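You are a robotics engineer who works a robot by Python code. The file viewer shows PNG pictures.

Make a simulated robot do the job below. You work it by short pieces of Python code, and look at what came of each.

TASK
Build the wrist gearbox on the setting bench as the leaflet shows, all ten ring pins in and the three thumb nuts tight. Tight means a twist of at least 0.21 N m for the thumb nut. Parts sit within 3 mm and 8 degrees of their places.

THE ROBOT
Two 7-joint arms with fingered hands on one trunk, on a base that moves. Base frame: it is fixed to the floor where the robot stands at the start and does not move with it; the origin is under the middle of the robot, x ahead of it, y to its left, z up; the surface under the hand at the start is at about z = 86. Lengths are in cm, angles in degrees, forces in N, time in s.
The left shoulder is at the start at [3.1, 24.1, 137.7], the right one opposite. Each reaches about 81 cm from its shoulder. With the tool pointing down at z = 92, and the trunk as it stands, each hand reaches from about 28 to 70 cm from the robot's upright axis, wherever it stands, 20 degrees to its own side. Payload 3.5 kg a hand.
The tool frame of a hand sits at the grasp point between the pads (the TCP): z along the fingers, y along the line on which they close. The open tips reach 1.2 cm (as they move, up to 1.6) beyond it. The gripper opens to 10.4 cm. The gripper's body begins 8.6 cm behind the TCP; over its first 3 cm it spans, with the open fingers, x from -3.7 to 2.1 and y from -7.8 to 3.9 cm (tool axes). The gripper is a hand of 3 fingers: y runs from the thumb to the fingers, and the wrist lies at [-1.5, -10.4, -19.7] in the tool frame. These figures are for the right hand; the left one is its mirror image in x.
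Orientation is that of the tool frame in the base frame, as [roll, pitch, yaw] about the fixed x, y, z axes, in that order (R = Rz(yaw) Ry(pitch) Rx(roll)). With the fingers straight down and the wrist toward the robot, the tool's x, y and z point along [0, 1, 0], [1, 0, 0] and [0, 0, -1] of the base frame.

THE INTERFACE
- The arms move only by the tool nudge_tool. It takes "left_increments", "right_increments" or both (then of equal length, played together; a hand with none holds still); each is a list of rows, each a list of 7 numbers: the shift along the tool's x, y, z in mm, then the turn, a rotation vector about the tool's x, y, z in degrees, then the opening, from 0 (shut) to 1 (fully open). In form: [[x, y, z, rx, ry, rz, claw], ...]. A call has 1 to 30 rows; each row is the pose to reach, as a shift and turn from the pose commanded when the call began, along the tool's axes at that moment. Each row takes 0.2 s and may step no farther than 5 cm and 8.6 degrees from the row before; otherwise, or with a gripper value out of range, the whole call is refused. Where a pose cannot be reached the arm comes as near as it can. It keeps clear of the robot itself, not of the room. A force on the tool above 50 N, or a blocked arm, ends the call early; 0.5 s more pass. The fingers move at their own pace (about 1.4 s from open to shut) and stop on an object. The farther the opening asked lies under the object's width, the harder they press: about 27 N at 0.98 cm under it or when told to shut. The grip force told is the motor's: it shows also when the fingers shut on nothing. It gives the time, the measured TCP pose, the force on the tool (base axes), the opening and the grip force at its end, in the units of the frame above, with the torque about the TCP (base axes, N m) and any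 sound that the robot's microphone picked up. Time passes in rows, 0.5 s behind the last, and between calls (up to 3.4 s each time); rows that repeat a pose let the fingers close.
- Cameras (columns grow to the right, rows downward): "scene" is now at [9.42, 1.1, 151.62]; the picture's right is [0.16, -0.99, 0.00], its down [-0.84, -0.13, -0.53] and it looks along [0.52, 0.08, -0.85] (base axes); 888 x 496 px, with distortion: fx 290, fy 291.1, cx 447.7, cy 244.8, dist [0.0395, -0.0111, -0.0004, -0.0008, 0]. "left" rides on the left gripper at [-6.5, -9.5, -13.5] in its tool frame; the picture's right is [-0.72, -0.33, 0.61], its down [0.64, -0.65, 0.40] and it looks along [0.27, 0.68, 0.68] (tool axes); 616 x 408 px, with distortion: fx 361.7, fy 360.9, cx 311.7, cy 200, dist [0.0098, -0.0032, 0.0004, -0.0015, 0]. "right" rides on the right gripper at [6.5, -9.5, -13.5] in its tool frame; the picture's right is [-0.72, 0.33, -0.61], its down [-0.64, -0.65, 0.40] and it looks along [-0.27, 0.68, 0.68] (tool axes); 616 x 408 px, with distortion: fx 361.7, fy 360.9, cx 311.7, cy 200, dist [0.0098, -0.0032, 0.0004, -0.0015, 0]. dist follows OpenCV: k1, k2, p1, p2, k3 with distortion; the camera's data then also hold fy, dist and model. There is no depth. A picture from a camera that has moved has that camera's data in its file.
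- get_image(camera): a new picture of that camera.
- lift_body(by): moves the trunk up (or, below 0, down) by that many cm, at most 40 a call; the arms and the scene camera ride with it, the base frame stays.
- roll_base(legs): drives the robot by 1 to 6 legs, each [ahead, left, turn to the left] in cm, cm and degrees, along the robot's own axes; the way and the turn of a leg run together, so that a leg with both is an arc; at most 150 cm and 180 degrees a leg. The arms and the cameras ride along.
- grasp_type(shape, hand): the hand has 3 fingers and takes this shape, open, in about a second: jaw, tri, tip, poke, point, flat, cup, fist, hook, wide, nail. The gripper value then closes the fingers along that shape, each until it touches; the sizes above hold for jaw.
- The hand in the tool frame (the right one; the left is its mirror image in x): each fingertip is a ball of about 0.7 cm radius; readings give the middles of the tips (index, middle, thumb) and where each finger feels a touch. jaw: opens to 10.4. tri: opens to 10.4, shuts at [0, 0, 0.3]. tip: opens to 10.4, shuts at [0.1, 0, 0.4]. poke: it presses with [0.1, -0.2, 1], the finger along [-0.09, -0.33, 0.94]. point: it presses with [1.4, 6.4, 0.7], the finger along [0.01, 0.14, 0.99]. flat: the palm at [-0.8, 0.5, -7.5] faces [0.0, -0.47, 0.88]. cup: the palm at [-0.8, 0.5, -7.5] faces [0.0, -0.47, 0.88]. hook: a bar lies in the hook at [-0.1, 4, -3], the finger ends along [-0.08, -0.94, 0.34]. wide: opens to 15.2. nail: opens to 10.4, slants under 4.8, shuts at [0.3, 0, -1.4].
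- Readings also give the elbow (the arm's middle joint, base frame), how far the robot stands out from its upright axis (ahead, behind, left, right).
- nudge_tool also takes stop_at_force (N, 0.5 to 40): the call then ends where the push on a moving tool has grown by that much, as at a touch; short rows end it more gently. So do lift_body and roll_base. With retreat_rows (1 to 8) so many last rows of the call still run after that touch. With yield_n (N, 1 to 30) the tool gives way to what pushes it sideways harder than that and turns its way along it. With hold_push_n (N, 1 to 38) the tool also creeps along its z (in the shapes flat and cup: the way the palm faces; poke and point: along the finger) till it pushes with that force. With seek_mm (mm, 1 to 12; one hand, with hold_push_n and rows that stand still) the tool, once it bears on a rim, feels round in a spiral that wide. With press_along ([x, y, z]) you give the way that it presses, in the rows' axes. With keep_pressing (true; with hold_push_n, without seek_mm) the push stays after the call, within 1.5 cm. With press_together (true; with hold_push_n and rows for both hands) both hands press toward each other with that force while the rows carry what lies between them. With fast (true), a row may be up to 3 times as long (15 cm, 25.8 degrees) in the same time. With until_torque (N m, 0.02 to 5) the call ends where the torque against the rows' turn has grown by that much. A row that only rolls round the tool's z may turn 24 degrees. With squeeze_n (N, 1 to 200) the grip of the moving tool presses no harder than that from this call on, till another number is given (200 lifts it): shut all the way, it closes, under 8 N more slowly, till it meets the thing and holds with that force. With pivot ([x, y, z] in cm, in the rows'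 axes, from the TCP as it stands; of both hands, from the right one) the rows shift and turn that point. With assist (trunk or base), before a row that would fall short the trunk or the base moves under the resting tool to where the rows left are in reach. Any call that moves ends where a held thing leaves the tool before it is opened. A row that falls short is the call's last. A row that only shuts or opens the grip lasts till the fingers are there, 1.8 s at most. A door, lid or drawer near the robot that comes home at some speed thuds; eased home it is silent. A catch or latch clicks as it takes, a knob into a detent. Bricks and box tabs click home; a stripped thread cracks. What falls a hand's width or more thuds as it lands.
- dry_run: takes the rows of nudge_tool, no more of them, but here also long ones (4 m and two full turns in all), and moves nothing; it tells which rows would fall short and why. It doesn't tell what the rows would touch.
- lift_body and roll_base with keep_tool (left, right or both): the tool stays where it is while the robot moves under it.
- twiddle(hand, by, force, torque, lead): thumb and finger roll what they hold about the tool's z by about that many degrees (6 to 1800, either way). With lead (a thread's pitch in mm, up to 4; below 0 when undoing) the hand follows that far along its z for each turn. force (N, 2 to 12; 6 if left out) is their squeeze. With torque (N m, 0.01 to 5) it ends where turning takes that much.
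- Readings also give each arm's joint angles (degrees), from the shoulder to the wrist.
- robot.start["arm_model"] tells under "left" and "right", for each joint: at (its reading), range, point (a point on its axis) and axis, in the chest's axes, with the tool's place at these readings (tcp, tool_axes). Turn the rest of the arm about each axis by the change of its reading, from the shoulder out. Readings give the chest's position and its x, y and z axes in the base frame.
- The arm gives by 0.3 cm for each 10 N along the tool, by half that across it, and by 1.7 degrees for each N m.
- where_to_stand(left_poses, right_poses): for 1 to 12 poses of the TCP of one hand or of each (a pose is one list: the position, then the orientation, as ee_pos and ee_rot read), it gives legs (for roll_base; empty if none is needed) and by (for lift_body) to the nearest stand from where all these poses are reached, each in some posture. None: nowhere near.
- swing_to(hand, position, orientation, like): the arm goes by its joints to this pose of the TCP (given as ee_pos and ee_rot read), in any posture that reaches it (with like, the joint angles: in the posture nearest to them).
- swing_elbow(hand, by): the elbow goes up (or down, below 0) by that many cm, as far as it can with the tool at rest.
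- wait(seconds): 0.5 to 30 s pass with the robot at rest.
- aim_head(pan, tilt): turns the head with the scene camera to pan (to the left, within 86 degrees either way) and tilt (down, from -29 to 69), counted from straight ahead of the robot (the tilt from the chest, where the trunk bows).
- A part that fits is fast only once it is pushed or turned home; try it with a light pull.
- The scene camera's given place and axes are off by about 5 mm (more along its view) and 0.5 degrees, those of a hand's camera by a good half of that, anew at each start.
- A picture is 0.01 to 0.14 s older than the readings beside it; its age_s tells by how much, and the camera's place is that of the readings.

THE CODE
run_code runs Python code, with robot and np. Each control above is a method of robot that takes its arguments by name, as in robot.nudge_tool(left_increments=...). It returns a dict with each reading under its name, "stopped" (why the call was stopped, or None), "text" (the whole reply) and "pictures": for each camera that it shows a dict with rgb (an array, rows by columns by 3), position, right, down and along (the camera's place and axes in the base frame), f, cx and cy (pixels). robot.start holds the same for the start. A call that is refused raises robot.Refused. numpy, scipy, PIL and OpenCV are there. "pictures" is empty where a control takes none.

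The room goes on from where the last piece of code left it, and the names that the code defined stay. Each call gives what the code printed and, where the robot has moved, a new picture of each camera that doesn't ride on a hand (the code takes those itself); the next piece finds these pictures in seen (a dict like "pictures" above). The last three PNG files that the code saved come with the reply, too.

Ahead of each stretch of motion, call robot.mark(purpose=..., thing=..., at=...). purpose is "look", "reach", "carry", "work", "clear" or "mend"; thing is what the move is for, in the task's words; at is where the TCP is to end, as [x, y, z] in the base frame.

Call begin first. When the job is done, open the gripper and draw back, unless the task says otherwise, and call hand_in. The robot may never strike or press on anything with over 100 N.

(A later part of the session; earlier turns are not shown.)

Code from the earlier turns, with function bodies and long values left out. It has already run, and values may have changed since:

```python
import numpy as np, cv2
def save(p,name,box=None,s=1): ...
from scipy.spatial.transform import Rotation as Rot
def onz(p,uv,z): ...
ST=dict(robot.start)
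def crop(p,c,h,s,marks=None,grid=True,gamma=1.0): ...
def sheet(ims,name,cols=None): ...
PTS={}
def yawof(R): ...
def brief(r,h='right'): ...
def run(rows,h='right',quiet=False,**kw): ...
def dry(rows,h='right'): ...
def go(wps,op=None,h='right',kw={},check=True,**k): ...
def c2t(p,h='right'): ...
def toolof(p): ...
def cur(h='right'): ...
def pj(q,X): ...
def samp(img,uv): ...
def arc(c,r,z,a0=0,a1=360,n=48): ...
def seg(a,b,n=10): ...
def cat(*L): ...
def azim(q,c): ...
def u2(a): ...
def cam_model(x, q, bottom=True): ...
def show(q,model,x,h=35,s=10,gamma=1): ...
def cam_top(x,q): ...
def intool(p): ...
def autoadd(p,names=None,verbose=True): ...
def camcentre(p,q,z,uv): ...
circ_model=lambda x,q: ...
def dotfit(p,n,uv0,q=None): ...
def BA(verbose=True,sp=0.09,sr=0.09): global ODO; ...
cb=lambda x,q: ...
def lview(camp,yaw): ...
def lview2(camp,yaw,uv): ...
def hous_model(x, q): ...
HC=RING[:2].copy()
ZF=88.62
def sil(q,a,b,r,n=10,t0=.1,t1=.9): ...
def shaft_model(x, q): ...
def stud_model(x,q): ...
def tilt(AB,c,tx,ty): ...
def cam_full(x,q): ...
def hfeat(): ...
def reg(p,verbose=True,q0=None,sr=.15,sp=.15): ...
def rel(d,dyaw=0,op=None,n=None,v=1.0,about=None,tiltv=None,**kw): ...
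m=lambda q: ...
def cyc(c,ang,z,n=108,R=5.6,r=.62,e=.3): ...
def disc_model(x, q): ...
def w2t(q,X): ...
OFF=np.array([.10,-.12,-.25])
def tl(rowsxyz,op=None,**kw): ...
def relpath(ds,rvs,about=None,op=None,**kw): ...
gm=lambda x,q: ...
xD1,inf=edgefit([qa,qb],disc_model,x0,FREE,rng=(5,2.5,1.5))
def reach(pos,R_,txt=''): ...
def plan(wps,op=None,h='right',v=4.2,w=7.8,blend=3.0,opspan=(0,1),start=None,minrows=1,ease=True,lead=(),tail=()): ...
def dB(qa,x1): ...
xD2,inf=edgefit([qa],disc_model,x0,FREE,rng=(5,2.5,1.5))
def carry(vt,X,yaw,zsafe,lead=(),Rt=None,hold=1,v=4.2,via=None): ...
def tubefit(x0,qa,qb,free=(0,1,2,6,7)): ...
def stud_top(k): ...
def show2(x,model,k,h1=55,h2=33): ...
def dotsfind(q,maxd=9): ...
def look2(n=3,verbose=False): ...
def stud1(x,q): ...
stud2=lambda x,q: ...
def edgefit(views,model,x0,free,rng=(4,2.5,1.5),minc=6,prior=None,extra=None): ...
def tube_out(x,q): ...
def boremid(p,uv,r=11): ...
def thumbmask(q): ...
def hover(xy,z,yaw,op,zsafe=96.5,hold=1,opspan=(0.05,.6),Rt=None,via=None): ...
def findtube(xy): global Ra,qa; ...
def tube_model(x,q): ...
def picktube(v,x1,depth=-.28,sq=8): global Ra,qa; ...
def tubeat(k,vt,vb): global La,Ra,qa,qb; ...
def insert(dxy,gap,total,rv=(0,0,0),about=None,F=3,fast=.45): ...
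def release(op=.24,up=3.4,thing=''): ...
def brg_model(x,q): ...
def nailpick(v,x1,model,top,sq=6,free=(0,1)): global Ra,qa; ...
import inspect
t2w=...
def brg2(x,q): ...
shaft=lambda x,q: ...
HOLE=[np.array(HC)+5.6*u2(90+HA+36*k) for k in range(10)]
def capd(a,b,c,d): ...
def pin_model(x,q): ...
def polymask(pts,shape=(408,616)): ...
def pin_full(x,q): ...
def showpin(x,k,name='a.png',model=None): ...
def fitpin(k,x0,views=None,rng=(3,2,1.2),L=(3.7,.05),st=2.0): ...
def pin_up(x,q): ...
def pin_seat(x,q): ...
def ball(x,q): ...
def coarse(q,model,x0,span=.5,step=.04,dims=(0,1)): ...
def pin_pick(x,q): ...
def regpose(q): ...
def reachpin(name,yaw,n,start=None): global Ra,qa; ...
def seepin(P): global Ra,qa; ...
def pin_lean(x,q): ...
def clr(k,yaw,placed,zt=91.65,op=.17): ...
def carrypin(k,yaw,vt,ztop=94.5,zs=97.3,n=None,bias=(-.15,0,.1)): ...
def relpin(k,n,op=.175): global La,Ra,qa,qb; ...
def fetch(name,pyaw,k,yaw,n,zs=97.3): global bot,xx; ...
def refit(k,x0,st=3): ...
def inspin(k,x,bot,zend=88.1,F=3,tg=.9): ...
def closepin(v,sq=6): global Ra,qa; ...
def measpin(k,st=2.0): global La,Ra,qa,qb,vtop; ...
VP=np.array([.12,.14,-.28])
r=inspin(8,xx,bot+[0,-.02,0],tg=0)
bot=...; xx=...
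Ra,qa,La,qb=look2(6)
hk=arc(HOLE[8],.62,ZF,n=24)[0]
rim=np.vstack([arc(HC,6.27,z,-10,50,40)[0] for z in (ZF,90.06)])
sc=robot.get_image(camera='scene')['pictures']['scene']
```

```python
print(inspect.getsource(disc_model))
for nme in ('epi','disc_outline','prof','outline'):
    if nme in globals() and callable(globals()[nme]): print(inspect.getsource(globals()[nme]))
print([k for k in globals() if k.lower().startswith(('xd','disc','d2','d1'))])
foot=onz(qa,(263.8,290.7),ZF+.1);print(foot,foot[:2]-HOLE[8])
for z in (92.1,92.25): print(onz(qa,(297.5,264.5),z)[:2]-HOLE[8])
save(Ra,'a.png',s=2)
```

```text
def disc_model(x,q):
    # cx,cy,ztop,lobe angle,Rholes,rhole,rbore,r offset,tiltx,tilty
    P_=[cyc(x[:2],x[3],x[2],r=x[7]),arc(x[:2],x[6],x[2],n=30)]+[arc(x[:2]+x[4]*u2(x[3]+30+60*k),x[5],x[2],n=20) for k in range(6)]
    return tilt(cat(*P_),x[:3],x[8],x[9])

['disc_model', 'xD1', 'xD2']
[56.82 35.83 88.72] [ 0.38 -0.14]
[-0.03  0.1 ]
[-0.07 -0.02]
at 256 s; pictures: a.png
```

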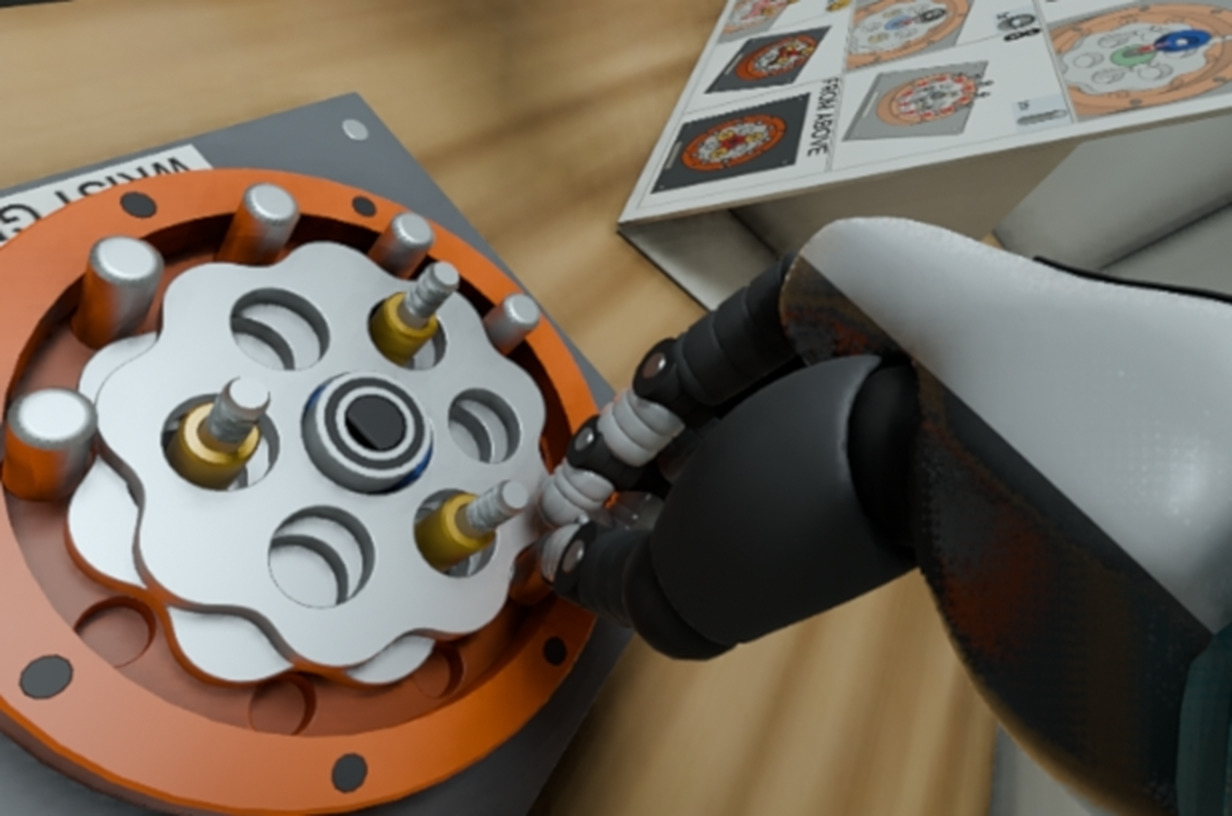

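```python
print(xD1,xD2)
qa['mask']=polymask([(262,230),(300,200),(420,100),(616,100),(616,408),(300,340),(262,305)])
d2,inf=edgefit([qa],disc_model,xD2,[0,1,3],rng=(3,2,1.2));print(d2,inf,d2[:2]-HC)
def gaps(d):
    A=cyc(d[:2],d[3],d[2],r=d[7],**({'n':900} if 'n' in inspect.signature(cyc).parameters else {}))[0][:,:2]
    return np.array([np.linalg.norm(A-h,axis=1).min()-.6 for h in HOLE])
print('disc2 gaps',gaps(d2))
rimA=lambda x,q:arc(HC,x[0],90.06,100,380,90)
rr,inf=edgefit([qa],rimA,[6.27],[0],rng=(4,2,1.2));print('rim inner',rr,inf)
crop(Ra,(165,220),135,5,np.vstack([pj(qa,disc_model(d2,qa)[0])]+[pj(qa,arc(h,.62,ZF,n=16)[0]) for h in HOLE[5:8]]),gamma=.7).save('a.png')
```

```text
[51.11 33.92 89.45 91.31  3.1   1.05  1.54  0.67 -0.02 -1.43] [ 51.15  34.54  90.2  271.47   3.1    1.05   1.54   0.67   0.74  -0.13]
[ 51.17  34.44  90.2  268.5    3.1    1.05   1.54   0.67   0.74  -0.13] n=227 inl=0.69 med=0.37 [0.02 0.3 ]
disc2 gaps [-0.01  0.14  0.21  0.19  0.13  0.08  0.02 -0.03 -0.07 -0.07]
rim inner [6.29] n=70 inl=0.83 med=0.20
at 256 s; pictures: a.png
```

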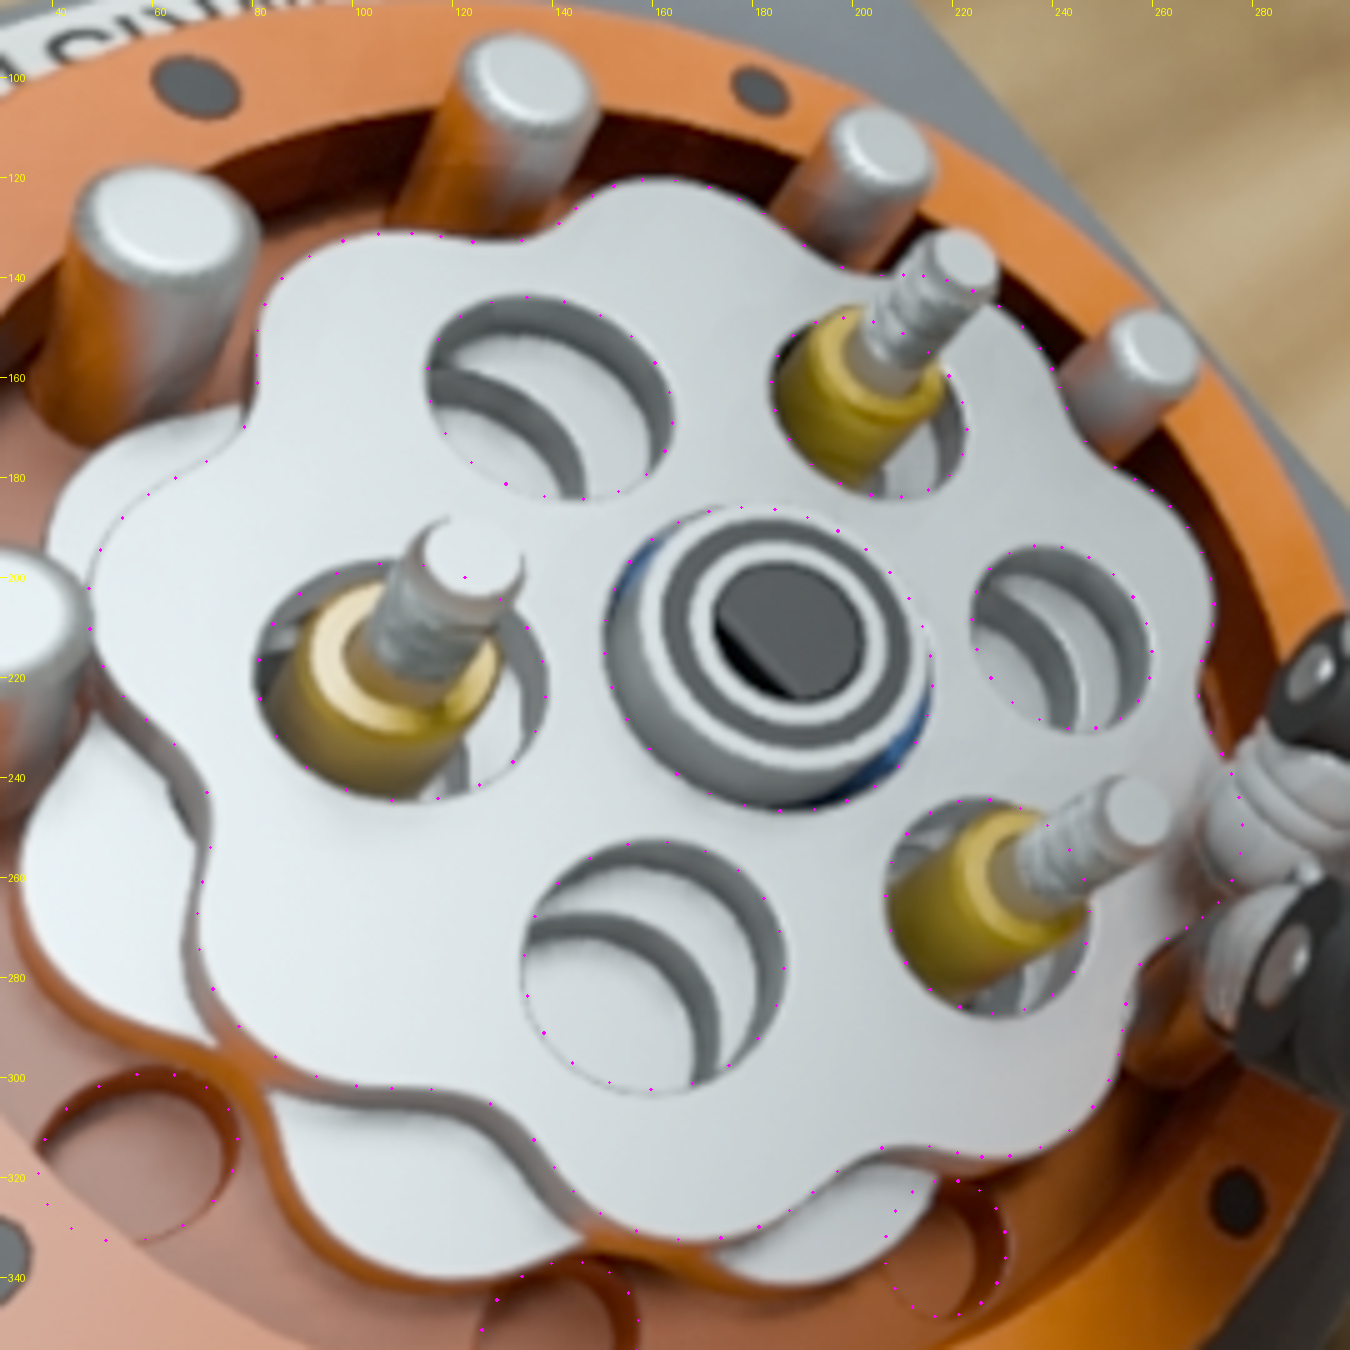

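```python
p,R=regpose(qa)
robot.mark(purpose="mend",thing="ring pin 6",at=[float(HOLE[8][0]),float(HOLE[8][1]),91.8])
def rvfor(d): # rotation (deg, base axes) that moves a point 1 cm above the pivot by d
    return np.degrees(np.array([-d[1],d[0],0]))
rv=rvfor(np.array([.43,-.24])/3.55);piv=np.array([*(HOLE[8]+[.19,-.08]),90.2])
print(rv)
ds=[[0,0,.25],[0,0,.4],[0,0,.4]];rvs=[rv*.2,rv*.7,rv]
rows=[]
for d,v_ in zip(ds,rvs):
    A=Rot.from_rotvec(np.radians(v_)).as_matrix();ab=piv-p
    rows.append([float(x) for x in[*(R.T@(np.array(d)+ab-A@ab)*10),*(R.T@v_),0]])
t=dry(rows)
if 'would fall' not in t:
    r=run(rows)
    Ra,qa,La,qb=look2(4)
    hk=arc(HOLE[8],.62,ZF,n=24)[0]
    sheet([crop(Ra,(278,278),40,11,pj(qa,hk),gamma=.5),crop(La,(402,175),31,14,None,gamma=.6)],'a.png')
```

```text
[3.87 6.94 0.  ]
3 rows; every row is in reach
right fingertips at the last pose, as now bent (base frame): [[55.7, 35.9, 92.6], [57.3, 36.4, 92.5], [56.6, 34.9, 92.6]]
t 256.9 pos [56.61, 35.59, 92.75] rot [174.5, -5.9, -167.7] F [0.5, -0.1, 0.2] T [0.01, 0.0, -0.01] w 0.47 grip 6.1 
  tips [[0.8, 0.58, 0.3], [-0.93, 0.68, 0.36], [0.09, -0.71, 0.11]] q [48.0, 8.4, -33.1, 39.3, 71.6, -65.0, -69.3]  
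  | right_touch: [[0.62, 0.41, 0.28], [-0.48, 0.44, 0.97], [0.12, -0.34, 0.21]]
  | right joints allow a turn about the tool's z of: [140.0, 0.0]
at 257 s; pictures: scene, a.png
```

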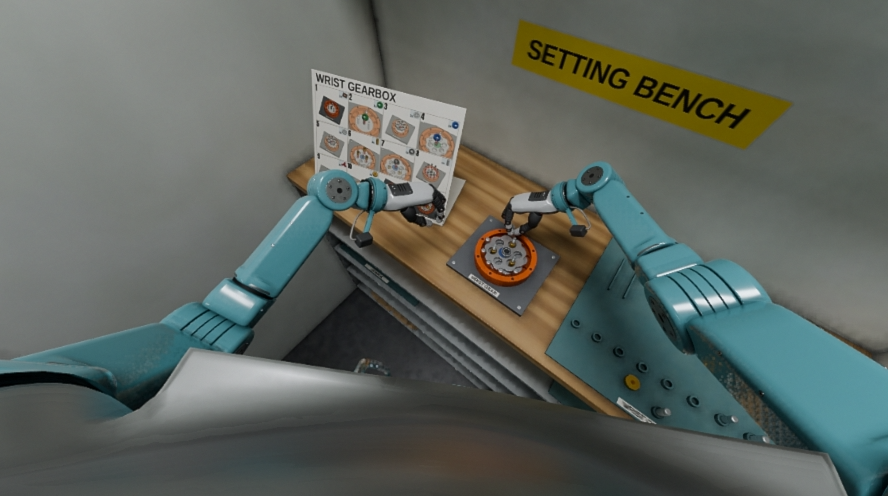

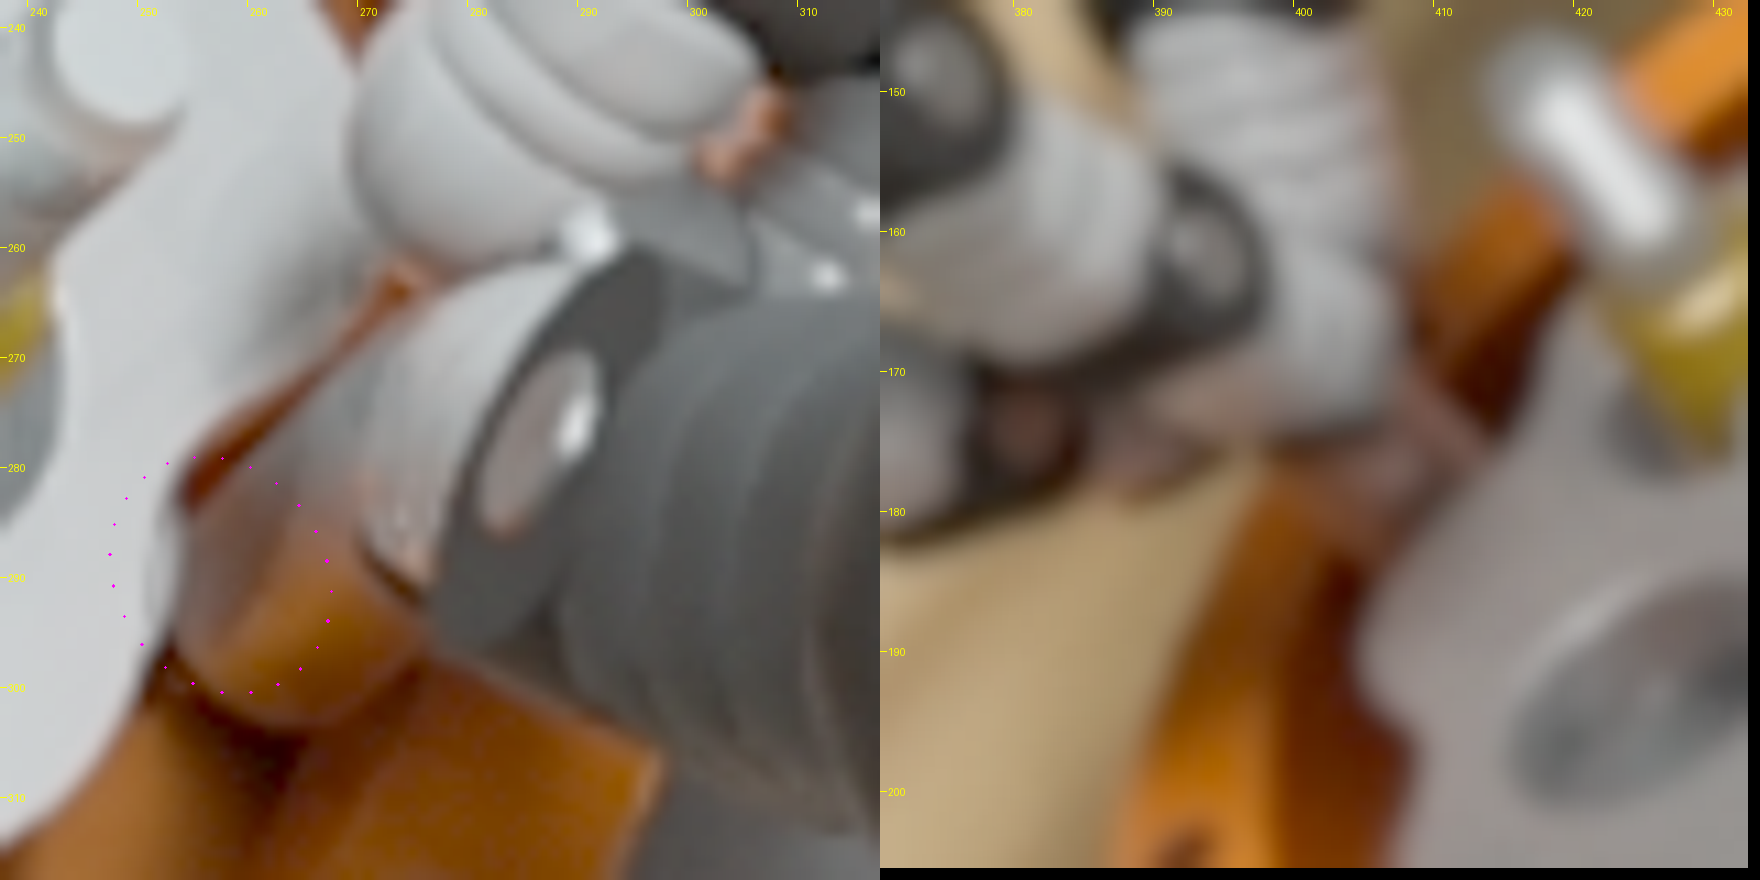

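```python
qa['mask']=polymask([(268,290),(269,278),(273,268),(281,262),(290,260),(297,259),(307,264),(330,262),(330,350),(290,320),(276,297)])|polymask([(240,270),(252,278),(254,285),(253,292),(251,298),(240,300)])|polymask([(268,245),(270,259),(278,263),(292,256),(296,240)])
qb['mask']=polymask([(380,150),(408,150),(408,172),(404,177),(380,178)])|polymask([(403,188),(406,183),(413,177),(418,170),(440,170),(440,210),(403,210)])
def pin_any(x,q):
    T=Rot.from_rotvec(np.radians([x[6],x[7],0])).as_matrix();ax=T[:,2];top=x[:3]
    a=azim({'position':T.T@(q['position']-top)},(0,0));ch=.11
    A,B=cat(arc((0,0),x[3]-ch*.45,-ch*.55,a+110,a+250,12),arc((0,0),x[3]-ch*.1,-x[5]+ch*.9,a-80,a+80,16))
    return cat((A@T.T+top,B@T.T+top),sil(q,top,top-ax*x[5],x[3],20,.06,.96))
for zt in (-.35,-.2,0,.15):
    from scipy.optimize import brentq
    top=onz(qa,(297.3,264),brentq(lambda z:(w2t(qa,onz(qa,(297.3,264),z))+OFF)[2]-zt,90,95))
    zf=brentq(lambda z:np.linalg.norm(onz(qa,(263.3,292.3),z)-top)-3.55,87,90.3);f=onz(qa,(263.3,292.3),zf);ax=(top-f)/3.55
    x0=np.array([*top,.6,0,3.65,-np.degrees(ax[1]),np.degrees(ax[0])])
    x,inf=edgefit([qa,qb],pin_any,x0,[0,1,2,6,7],rng=(2,1.2),minc=3,extra=lambda x:((w2t(qa,x[:3])+OFF)[2]-zt)/.02)
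    T=Rot.from_rotvec(np.radians([x[6],x[7],0])).as_matrix();bot=x[:3]-T[:,2]*3.65
    print(zt,x[[0,1,2,6,7]],inf,'top off',x[:2]-HOLE[8],'foot',bot[:2]-HOLE[8],bot[2],'tool top',w2t(qa,x[:3])+OFF)
    if zt==-.2: xx=x.copy();botx=bot.copy()
sheet([crop(Ra,(278,278),40,11,pj(qa,pin_any(xx,qa)[0]),gamma=.5),crop(La,(402,175),31,14,pj(qb,pin_any(xx,qb)[0]),gamma=.6)],'a.png')
```

```text
-0.35 [56.46 35.69 92.75 -1.02 -3.81] n=41 inl=0.76 med=0.25 top off [ 0.02 -0.28] foot [ 0.26 -0.35] 89.10888380417093 tool top [ 0.45  0.   -0.35]
-0.2 [56.46 35.78 92.62 -1.3  -4.04] n=43 inl=0.72 med=0.33 top off [ 0.02 -0.19] foot [ 0.28 -0.27] 88.97964642323187 tool top [ 0.41  0.08 -0.22]
0 [56.48 35.96 92.43 -2.12 -4.43] n=46 inl=0.63 med=0.35 top off [ 0.04 -0.01] foot [ 0.32 -0.15] 88.78992121632884 tool top [ 0.34  0.23 -0.02]
0.15 [56.45 35.96 92.28 -0.32 -5.3 ] n=45 inl=0.64 med=0.33 top off [ 0.02 -0.02] foot [ 0.35 -0.04] 88.64543666674038 tool top [0.35 0.22 0.13]
at 257 s; pictures: a.png
```

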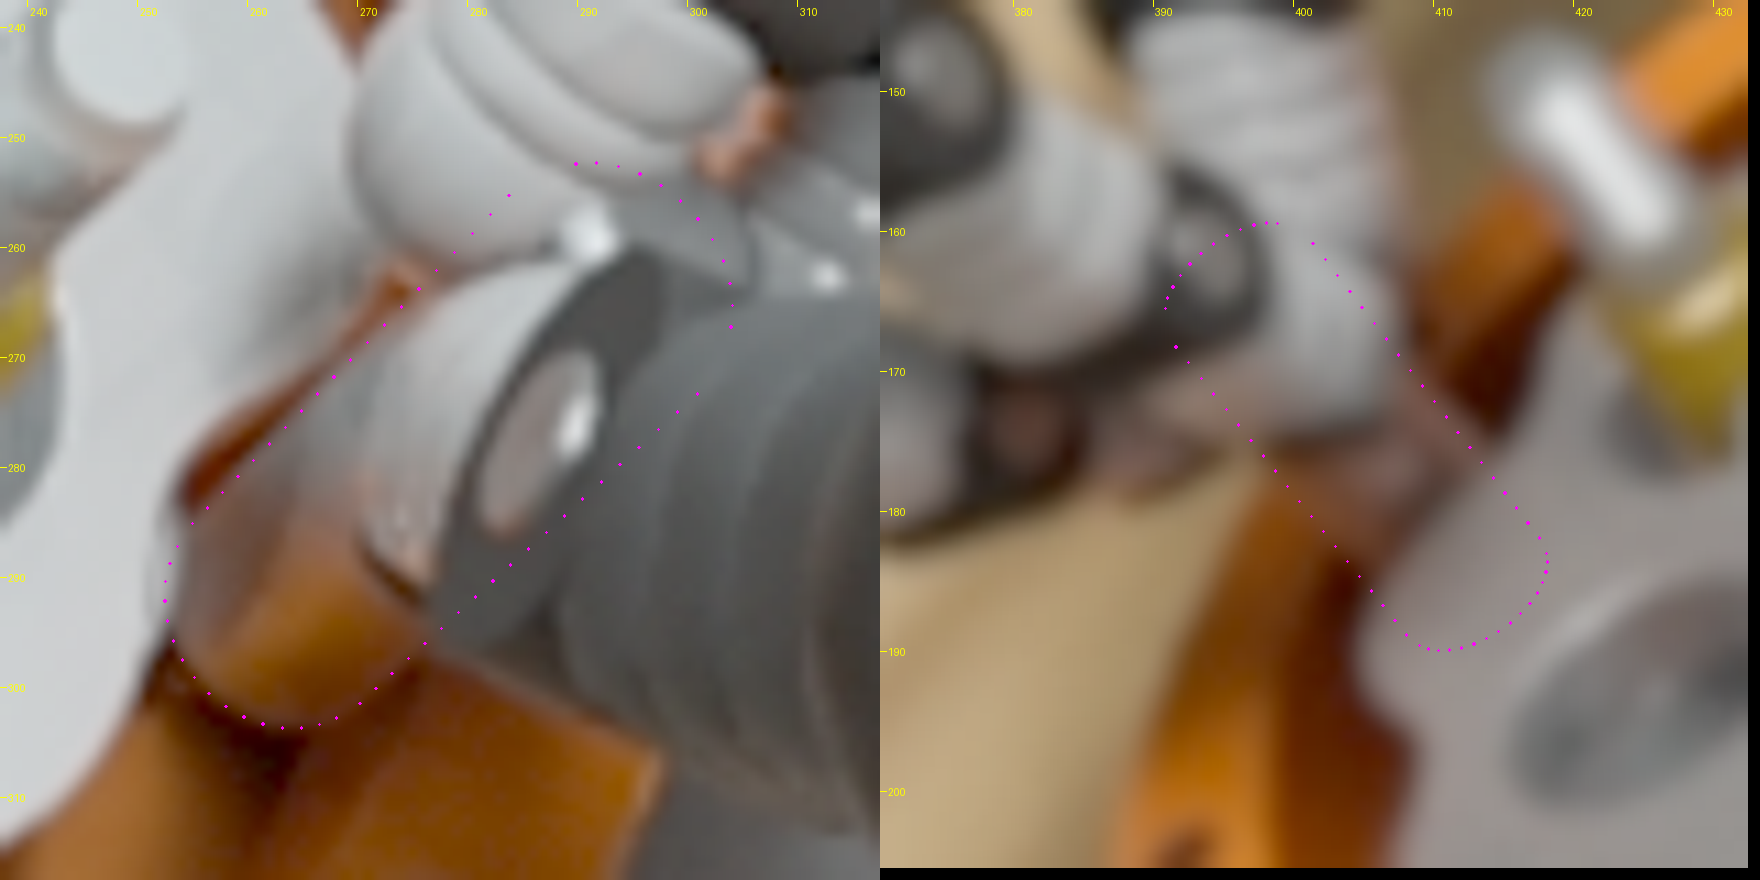

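```python
p,R=regpose(qa)
rv=rvfor(np.array([.30,-.19])/3.65);piv=botx.copy();d=np.array([-.24,.24,-.12]);print(rv)
rows=[]
for f,g in ((.45,.3),(.85,.75),(1,1)):
    v_=rv*f;A=Rot.from_rotvec(np.radians(v_)).as_matrix();ab=piv-p
    rows.append([float(x) for x in[*(R.T@(d*g+ab-A@ab)*10),*(R.T@v_),0]])
t=dry(rows);vfoot=w2t(qa,botx)
if 'would fall' not in t:
    r=run(rows)
    Ra,qa,La,qb=look2(4)
    f=t2w(qa,vfoot);print('foot pred',f[:2]-HOLE[8],f[2])
    hk=np.vstack([arc(HOLE[8],.62,ZF,n=24)[0]])
    sheet([crop(Ra,(278,278),40,11,pj(qa,hk),gamma=.5),crop(La,(402,175),31,14,None,gamma=.6)],'a.png')
```

```text
[2.98 4.71 0.  ]
3 rows; every row is in reach
right fingertips at the last pose, as now bent (base frame): [[55.7, 36.0, 92.6], [57.3, 36.6, 92.3], [56.7, 35.0, 92.5]]
t 257.7 pos [56.65, 35.56, 92.58] rot [170.9, -10.0, -167.3] F [1.4, 1.4, 0.5] T [0.0, -0.04, -0.01] w 0.47 grip 5.9 
  tips [[0.8, 0.58, 0.3], [-0.93, 0.68, 0.36], [-0.02, -0.69, 0.15]] q [53.1, 5.1, -29.3, 23.9, 76.9, -66.7, -79.4]  
  | right_touch: [[0.59, 0.39, 0.13], [-0.5, 0.46, 1.03], [0.09, -0.32, 0.19]]
  | right joints allow a turn about the tool's z of: [140.0, 0.0]
foot pred [ 0.09 -0.07] 88.8713266050799
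at 258 s; pictures: scene, a.png
```

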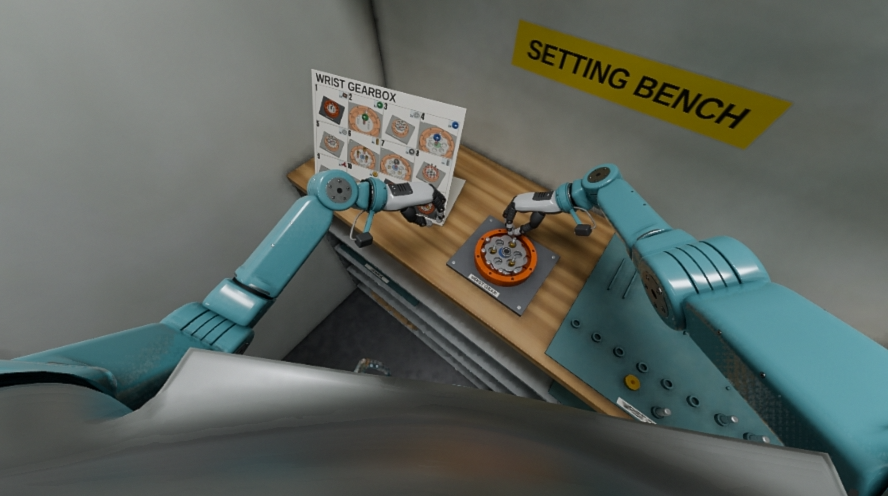

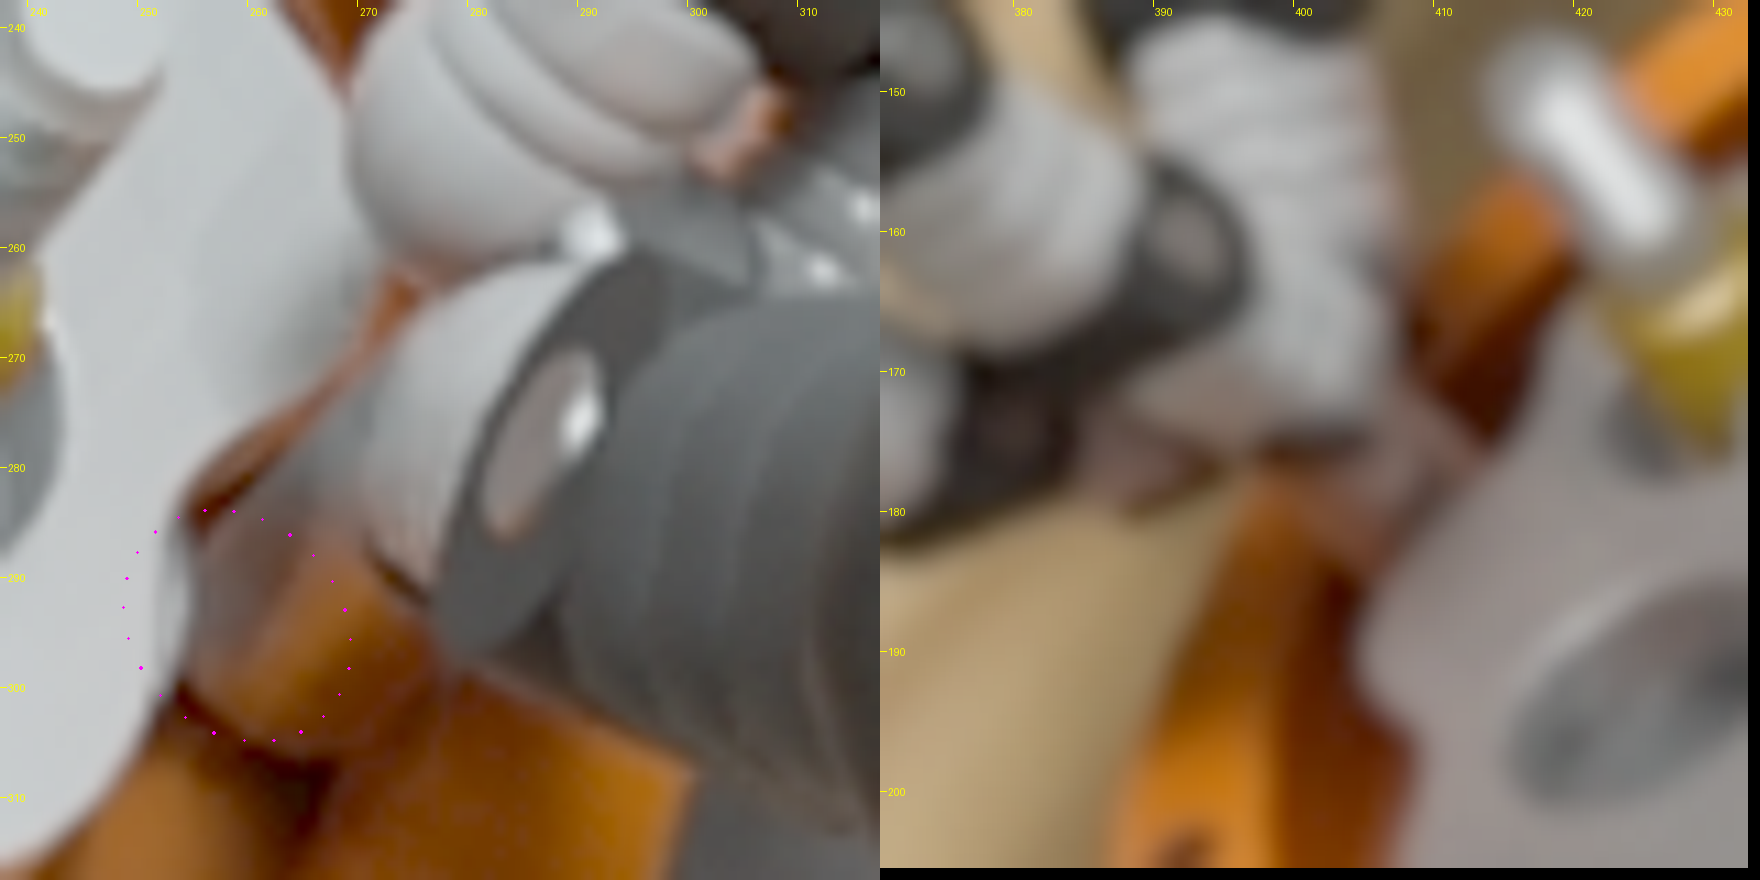

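```python
Ra,qa,La,qb=look2(6)
hand=polymask([(262,230),(300,200),(420,100),(616,100),(616,408),(300,340),(256,305),(256,280)])
qa['mask']=hand
d2,inf=edgefit([qa],disc_model,[*d2[:8],0,0],[0,1,3,8,9],rng=(3,2,1.2));print(d2,inf,d2[:2]-HC,'\ngaps2',gaps(d2))
M=np.zeros((408,616),np.uint8)
for z in (90.22,89.5): cv2.fillPoly(M,[np.round(pj(qa,cyc(d2[:2],d2[3],z,n=400,r=.67)[0])).astype(np.int32)],1)
for k in range(5):
    o=pj(qa,np.vstack([arc(HOLE[k],.62,z,n=16)[0] for z in (88.6,91.5)]));cv2.fillConvexPoly(M,cv2.convexHull(np.round(o).astype(np.int32)),1)
M=cv2.dilate(M,np.ones((3,3),np.uint8))
qa['mask']=hand|(M>0)
d1m=lambda x,q:cyc(x[:2],x[3],x[2],n=400,r=x[7])
d1,inf=edgefit([qa],d1m,[HC[0],HC[1]-.3,89.42,91.3,3.1,1.05,1.54,.67,0,0],[0,1,3],rng=(4,3,2,1.2),prior={0:(HC[0],.04),1:(HC[1]-.3,.04)});print(d1,inf,'\ngaps1',gaps(d1))
a=pj(qa,d1m(d1,qa)[0]);a=a[~qa['mask'][np.clip(a[:,1].astype(int),0,407),np.clip(a[:,0].astype(int),0,615)]]
crop(Ra,(165,235),135,6,np.vstack([a,pj(qa,disc_model(d2,qa)[0])]+[pj(qa,arc(h,.62,ZF,n=16)[0]) for h in HOLE[5:8]]),gamma=.7).save('a.png')
```

```text
[ 51.17  34.44  90.2  268.65   3.1    1.05   1.54   0.67   0.42   0.33] n=225 inl=0.75 med=0.30 [0.02 0.3 ] 
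gaps2 [-0.01  0.14  0.21  0.18  0.13  0.07  0.02 -0.03 -0.06 -0.07]
[51.17 33.84 89.42 91.34  3.1   1.05  1.54  0.67  0.    0.  ] n=110 inl=0.85 med=0.07 
gaps1 [0.07 0.08 0.09 0.1  0.1  0.06 0.04 0.04 0.05 0.06]
at 258 s; pictures: a.png
```

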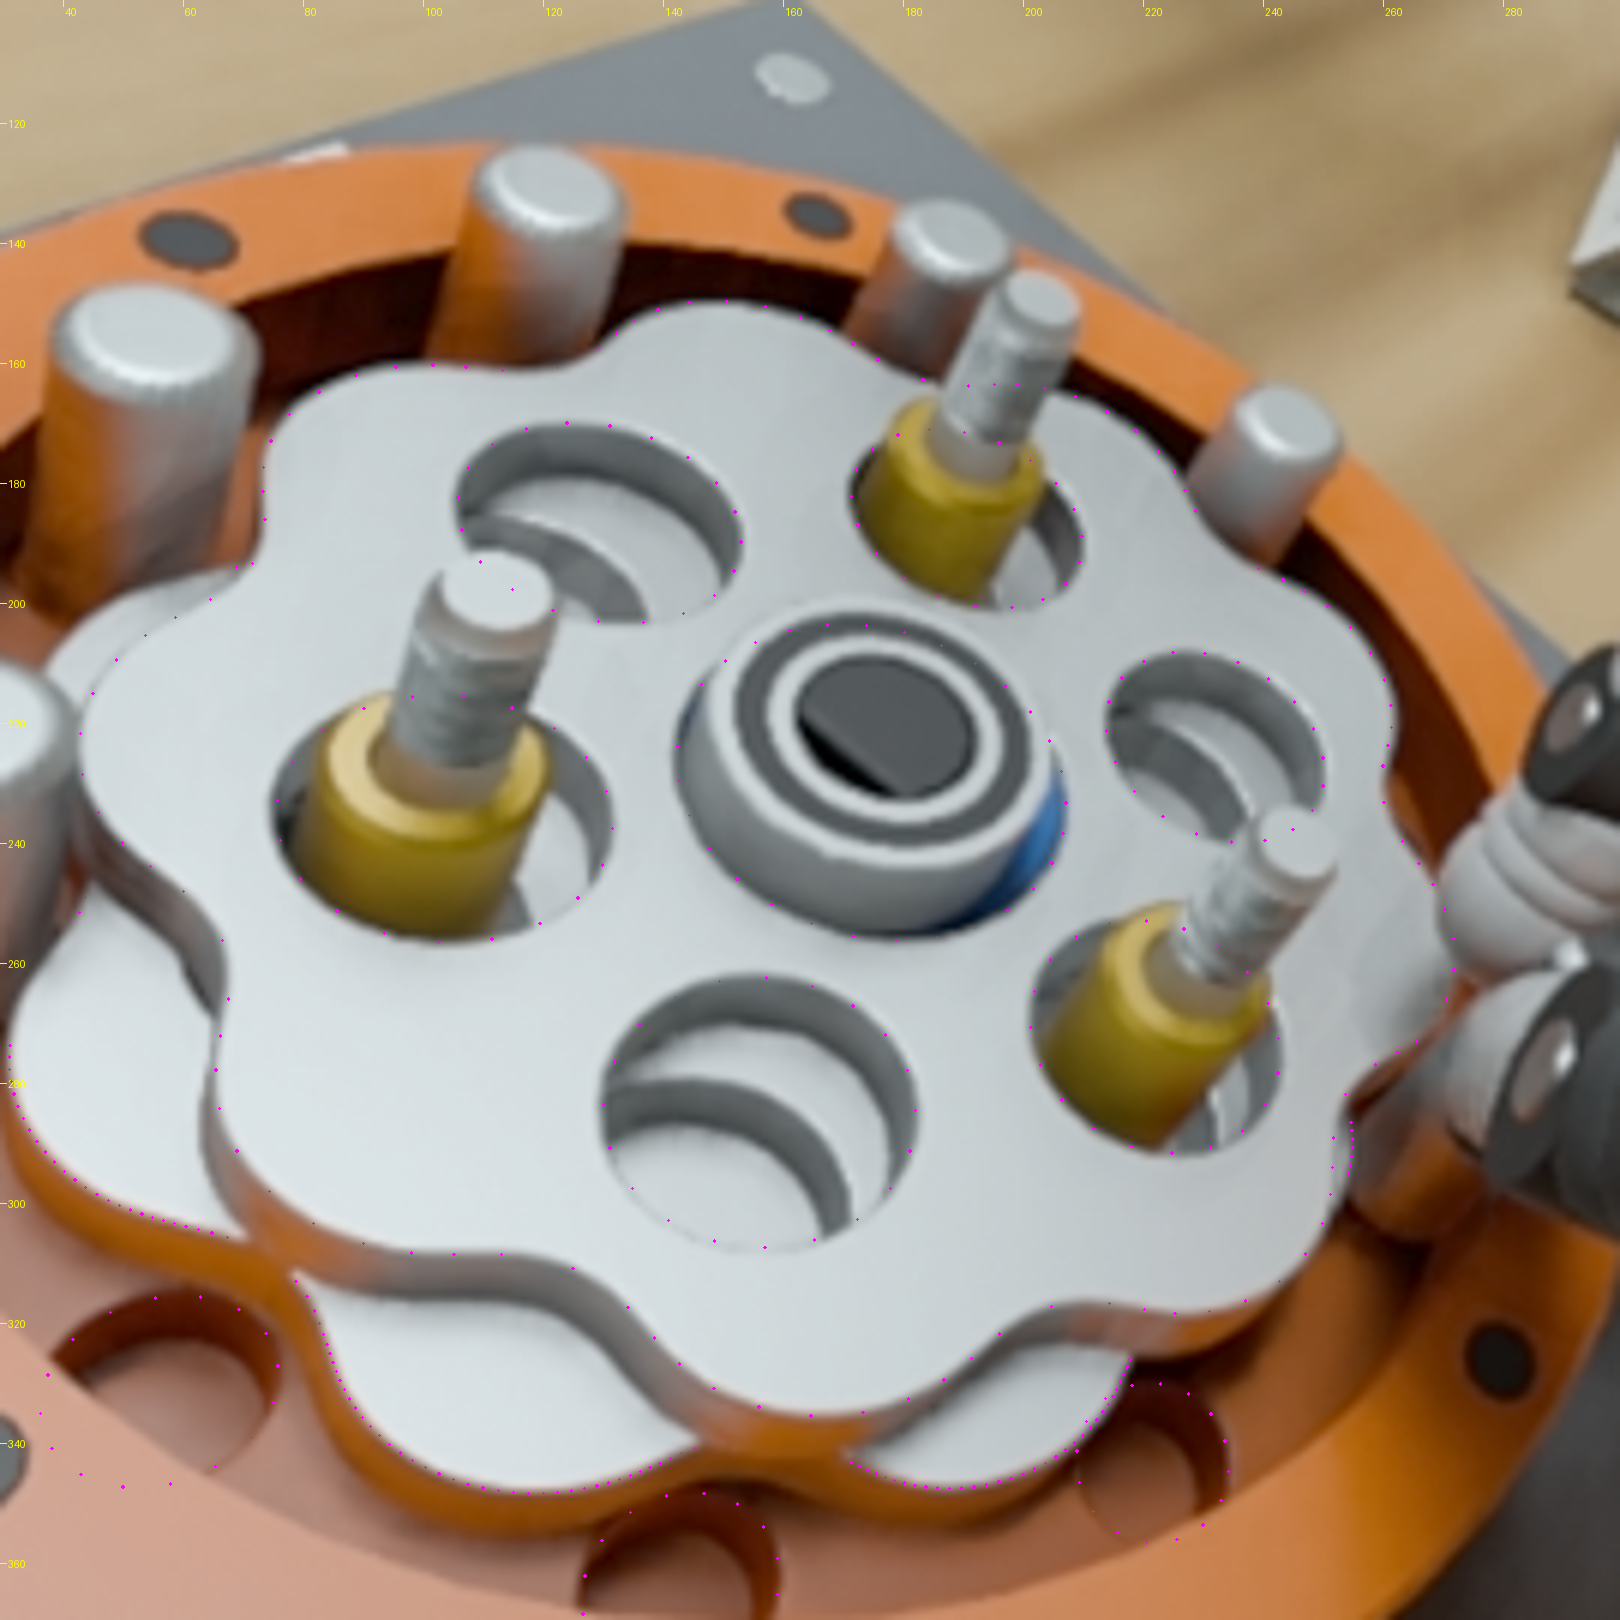

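```python
for z in (88.7,88.9,89.1,89.3,89.5):
    f=onz(qa,(264.5,294.8),z);o=f[:2]-HOLE[8];print(z,o,'along47 %.2f'%(o@u2(47)),'along-28 %.2f'%(o@u2(-28)))
qa['mask']=polymask([(268,290),(269,278),(273,268),(281,262),(290,260),(297,259),(307,264),(330,262),(330,350),(290,320),(276,297)])|polymask([(240,270),(253,281),(256,288),(255,296),(252,300),(240,300)])|polymask([(268,245),(270,259),(278,263),(292,256),(296,240)])
qb['mask']=polymask([(380,150),(408,150),(408,170),(404,177),(380,178)])|polymask([(403,188),(406,184),(413,178),(418,170),(440,170),(440,210),(403,210)])
def pin_any(x,q):
    T=Rot.from_rotvec(np.radians([x[6],x[7],0])).as_matrix();ax=T[:,2];top=x[:3]
    a=azim({'position':T.T@(q['position']-top)},(0,0));ch=.11
    A,B=cat(arc((0,0),x[3]-ch*.45,-ch*.55,a+110,a+250,24),arc((0,0),x[3]-ch*.1,-x[5]+ch*.9,a-80,a+80,16))
    return cat((A@T.T+top,B@T.T+top),sil(q,top,top-ax*x[5],x[3],30,.06,.96))
ims=[]
for zt in (-.6,-.4,-.2,0):
    top=onz(qa,(298.5,264),brentq(lambda z:(w2t(qa,onz(qa,(298.5,264),z))+OFF)[2]-zt,90,95))
    zf=brentq(lambda z:np.linalg.norm(onz(qa,(264.5,294.8),z)-top)-3.55,87,90.3);f=onz(qa,(264.5,294.8),zf);ax=(top-f)/3.55
    x0=np.array([*top,.6,0,3.65,-np.degrees(ax[1]),np.degrees(ax[0])])
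    x,inf=edgefit([qa],pin_any,x0,[0,1,2,6,7],rng=(1.5,1.2),minc=3,extra=lambda x:np.r_[((w2t(qa,x[:3])+OFF)[2]-zt)/.02,(pj(qa,x[:3])[0]-[298.5,264])/1.])
    T=Rot.from_rotvec(np.radians([x[6],x[7],0])).as_matrix();bot=x[:3]-T[:,2]*3.65
    print(zt,x[[0,1,2,6,7]],inf,'top off',x[:2]-HOLE[8],'foot',bot[:2]-HOLE[8],'%.2f'%bot[2],'tool top',w2t(qa,x[:3])+OFF)
    ims.append(crop(La,(405,178),14,20,pj(qb,pin_any(x,qb)[0]),gamma=.6))
ims.append(crop(Ra,(280,280),35,8,pj(qa,pin_any(x,qa)[0]),gamma=.5))
sheet(ims,'a.png',3)
```

```text
88.7 [0.24 0.14] along47 0.27 along-28 0.15
88.9 [ 0.23 -0.01] along47 0.15 along-28 0.21
89.1 [ 0.21 -0.16] along47 0.03 along-28 0.26
89.3 [ 0.2  -0.32] along47 -0.10 along-28 0.32
89.5 [ 0.18 -0.47] along47 -0.22 along-28 0.38
-0.6 [56.66 35.52 92.87  0.88  0.72] n=46 inl=0.72 med=0.24 top off [ 0.22 -0.45] foot [ 0.17 -0.39] 89.22 tool top [ 0.45 -0.15 -0.6 ]
-0.4 [56.66 35.72 92.68 -0.32  0.73] n=44 inl=0.75 med=0.23 top off [ 0.23 -0.25] foot [ 0.18 -0.28] 89.03 tool top [ 0.37  0.01 -0.4 ]
-0.2 [56.7  35.88 92.49 -0.68  1.44] n=42 inl=0.57 med=0.36 top off [ 0.26 -0.1 ] foot [ 0.17 -0.14] 88.84 tool top [ 0.27  0.12 -0.2 ]
0 [56.76 36.08 92.3  -1.73  2.45] n=38 inl=0.66 med=0.30 top off [0.32 0.1 ] foot [ 0.16 -0.01] 88.65 tool top [ 0.14  0.28 -0.  ]
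at 258 s; pictures: a.png
```

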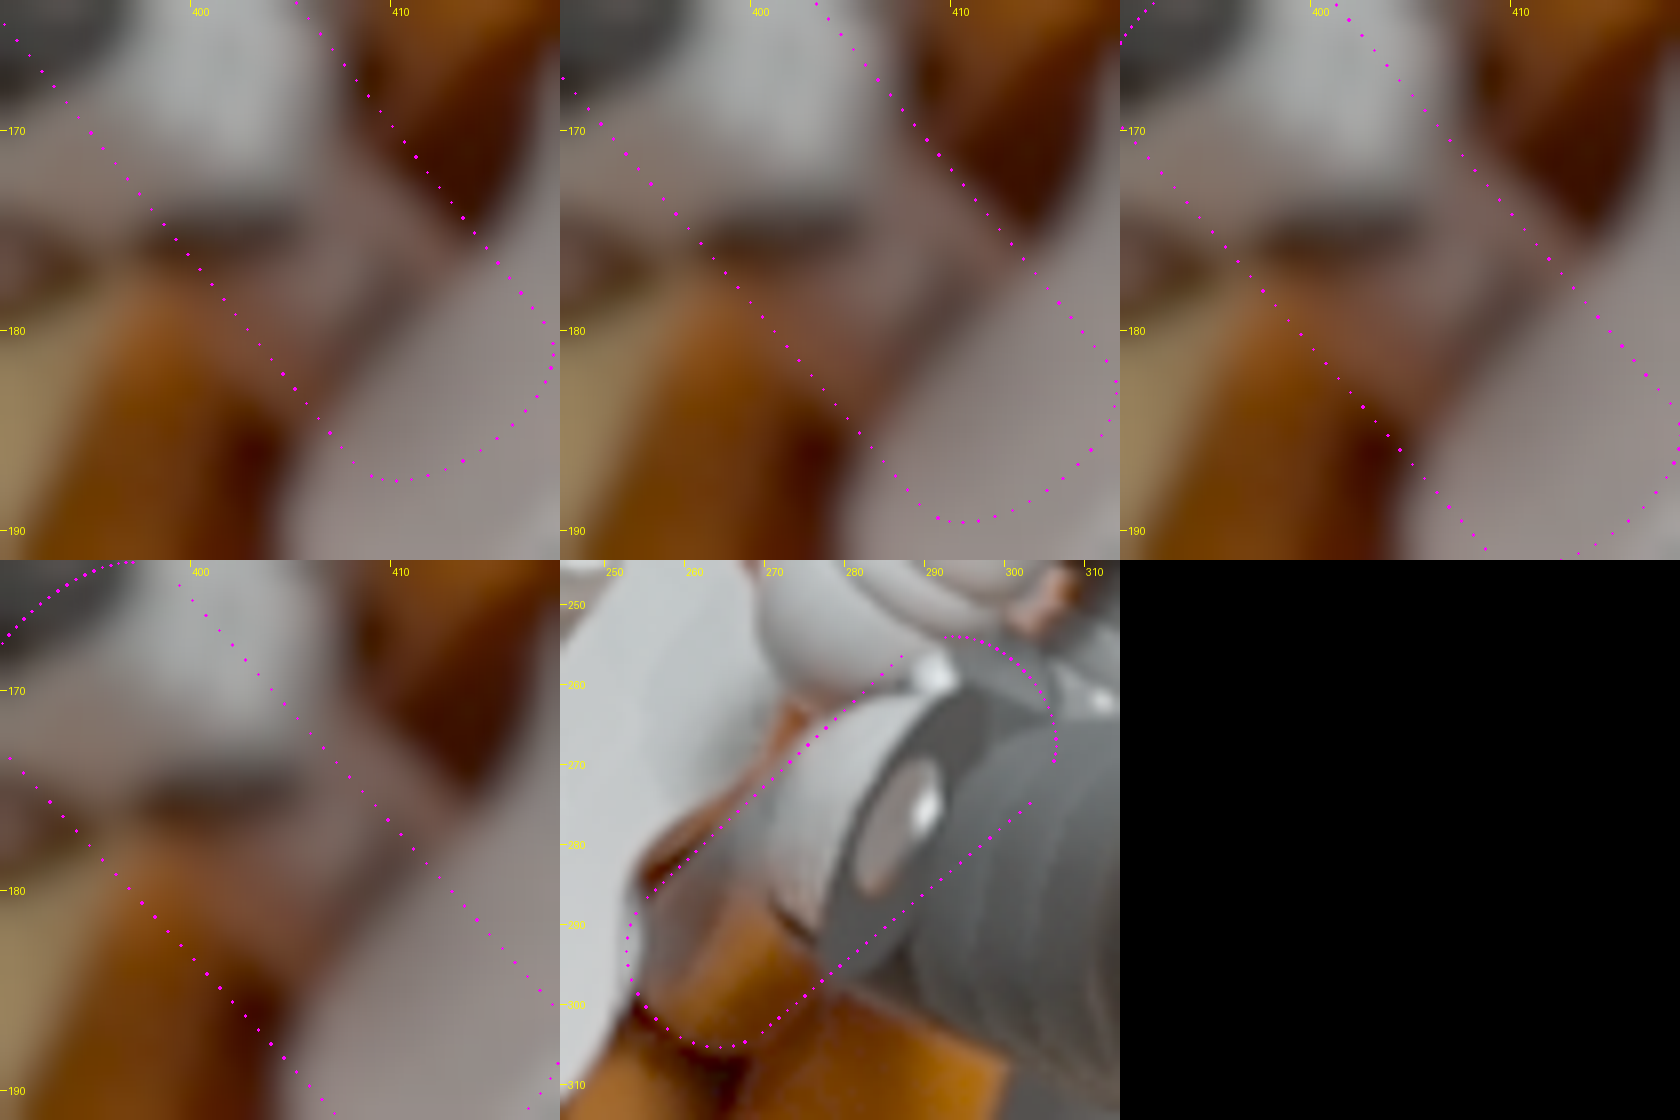

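```python
d=np.array([-.09,.25])
r=relpath([[*(d*.6),0],[*d,-.05],[*d,-.3],[*d,-.5],[*d,-.7],[*d,-.9]],[(0,0,0)]*6,stop_at_force=4.5)
Ra,qa,La,qb=look2(4)
hk=np.vstack([arc(HOLE[8],.62,ZF,n=24)[0]])
print(t2w(qa,np.array([.36,.02,-.38])-OFF)-[*HOLE[8],0])
x1=np.array([*HOLE[8],91.5,.6,0,3.68,0,0])
sheet([crop(Ra,(278,278),40,11,pj(qa,hk),gamma=.5),crop(La,(402,175),31,14,pj(qb,pin_seat(x1,qb)[0]),gamma=.6)],'a.png')
```

```text
t 259.6 pos [56.51, 35.95, 91.9] rot [171.0, -10.0, -167.3] F [0.8, 0.9, -0.6] T [0.03, -0.04, -0.02] w 0.47 grip 5.5 
  tips [[0.8, 0.4, 0.23], [-0.93, 0.68, 0.36], [-0.02, -0.69, 0.15]] q [57.5, 1.7, -28.7, 11.6, 78.6, -64.8, -86.4]  
  | right_touch: [[0.62, 0.41, 0.13], [-0.48, 0.41, 1.03], [0.07, -0.29, 0.18]]
  | right joints allow a turn about the tool's z of: [0.0, 0.0]
[ 0.02  0.07 91.93]
at 260 s; pictures: scene, a.png
```

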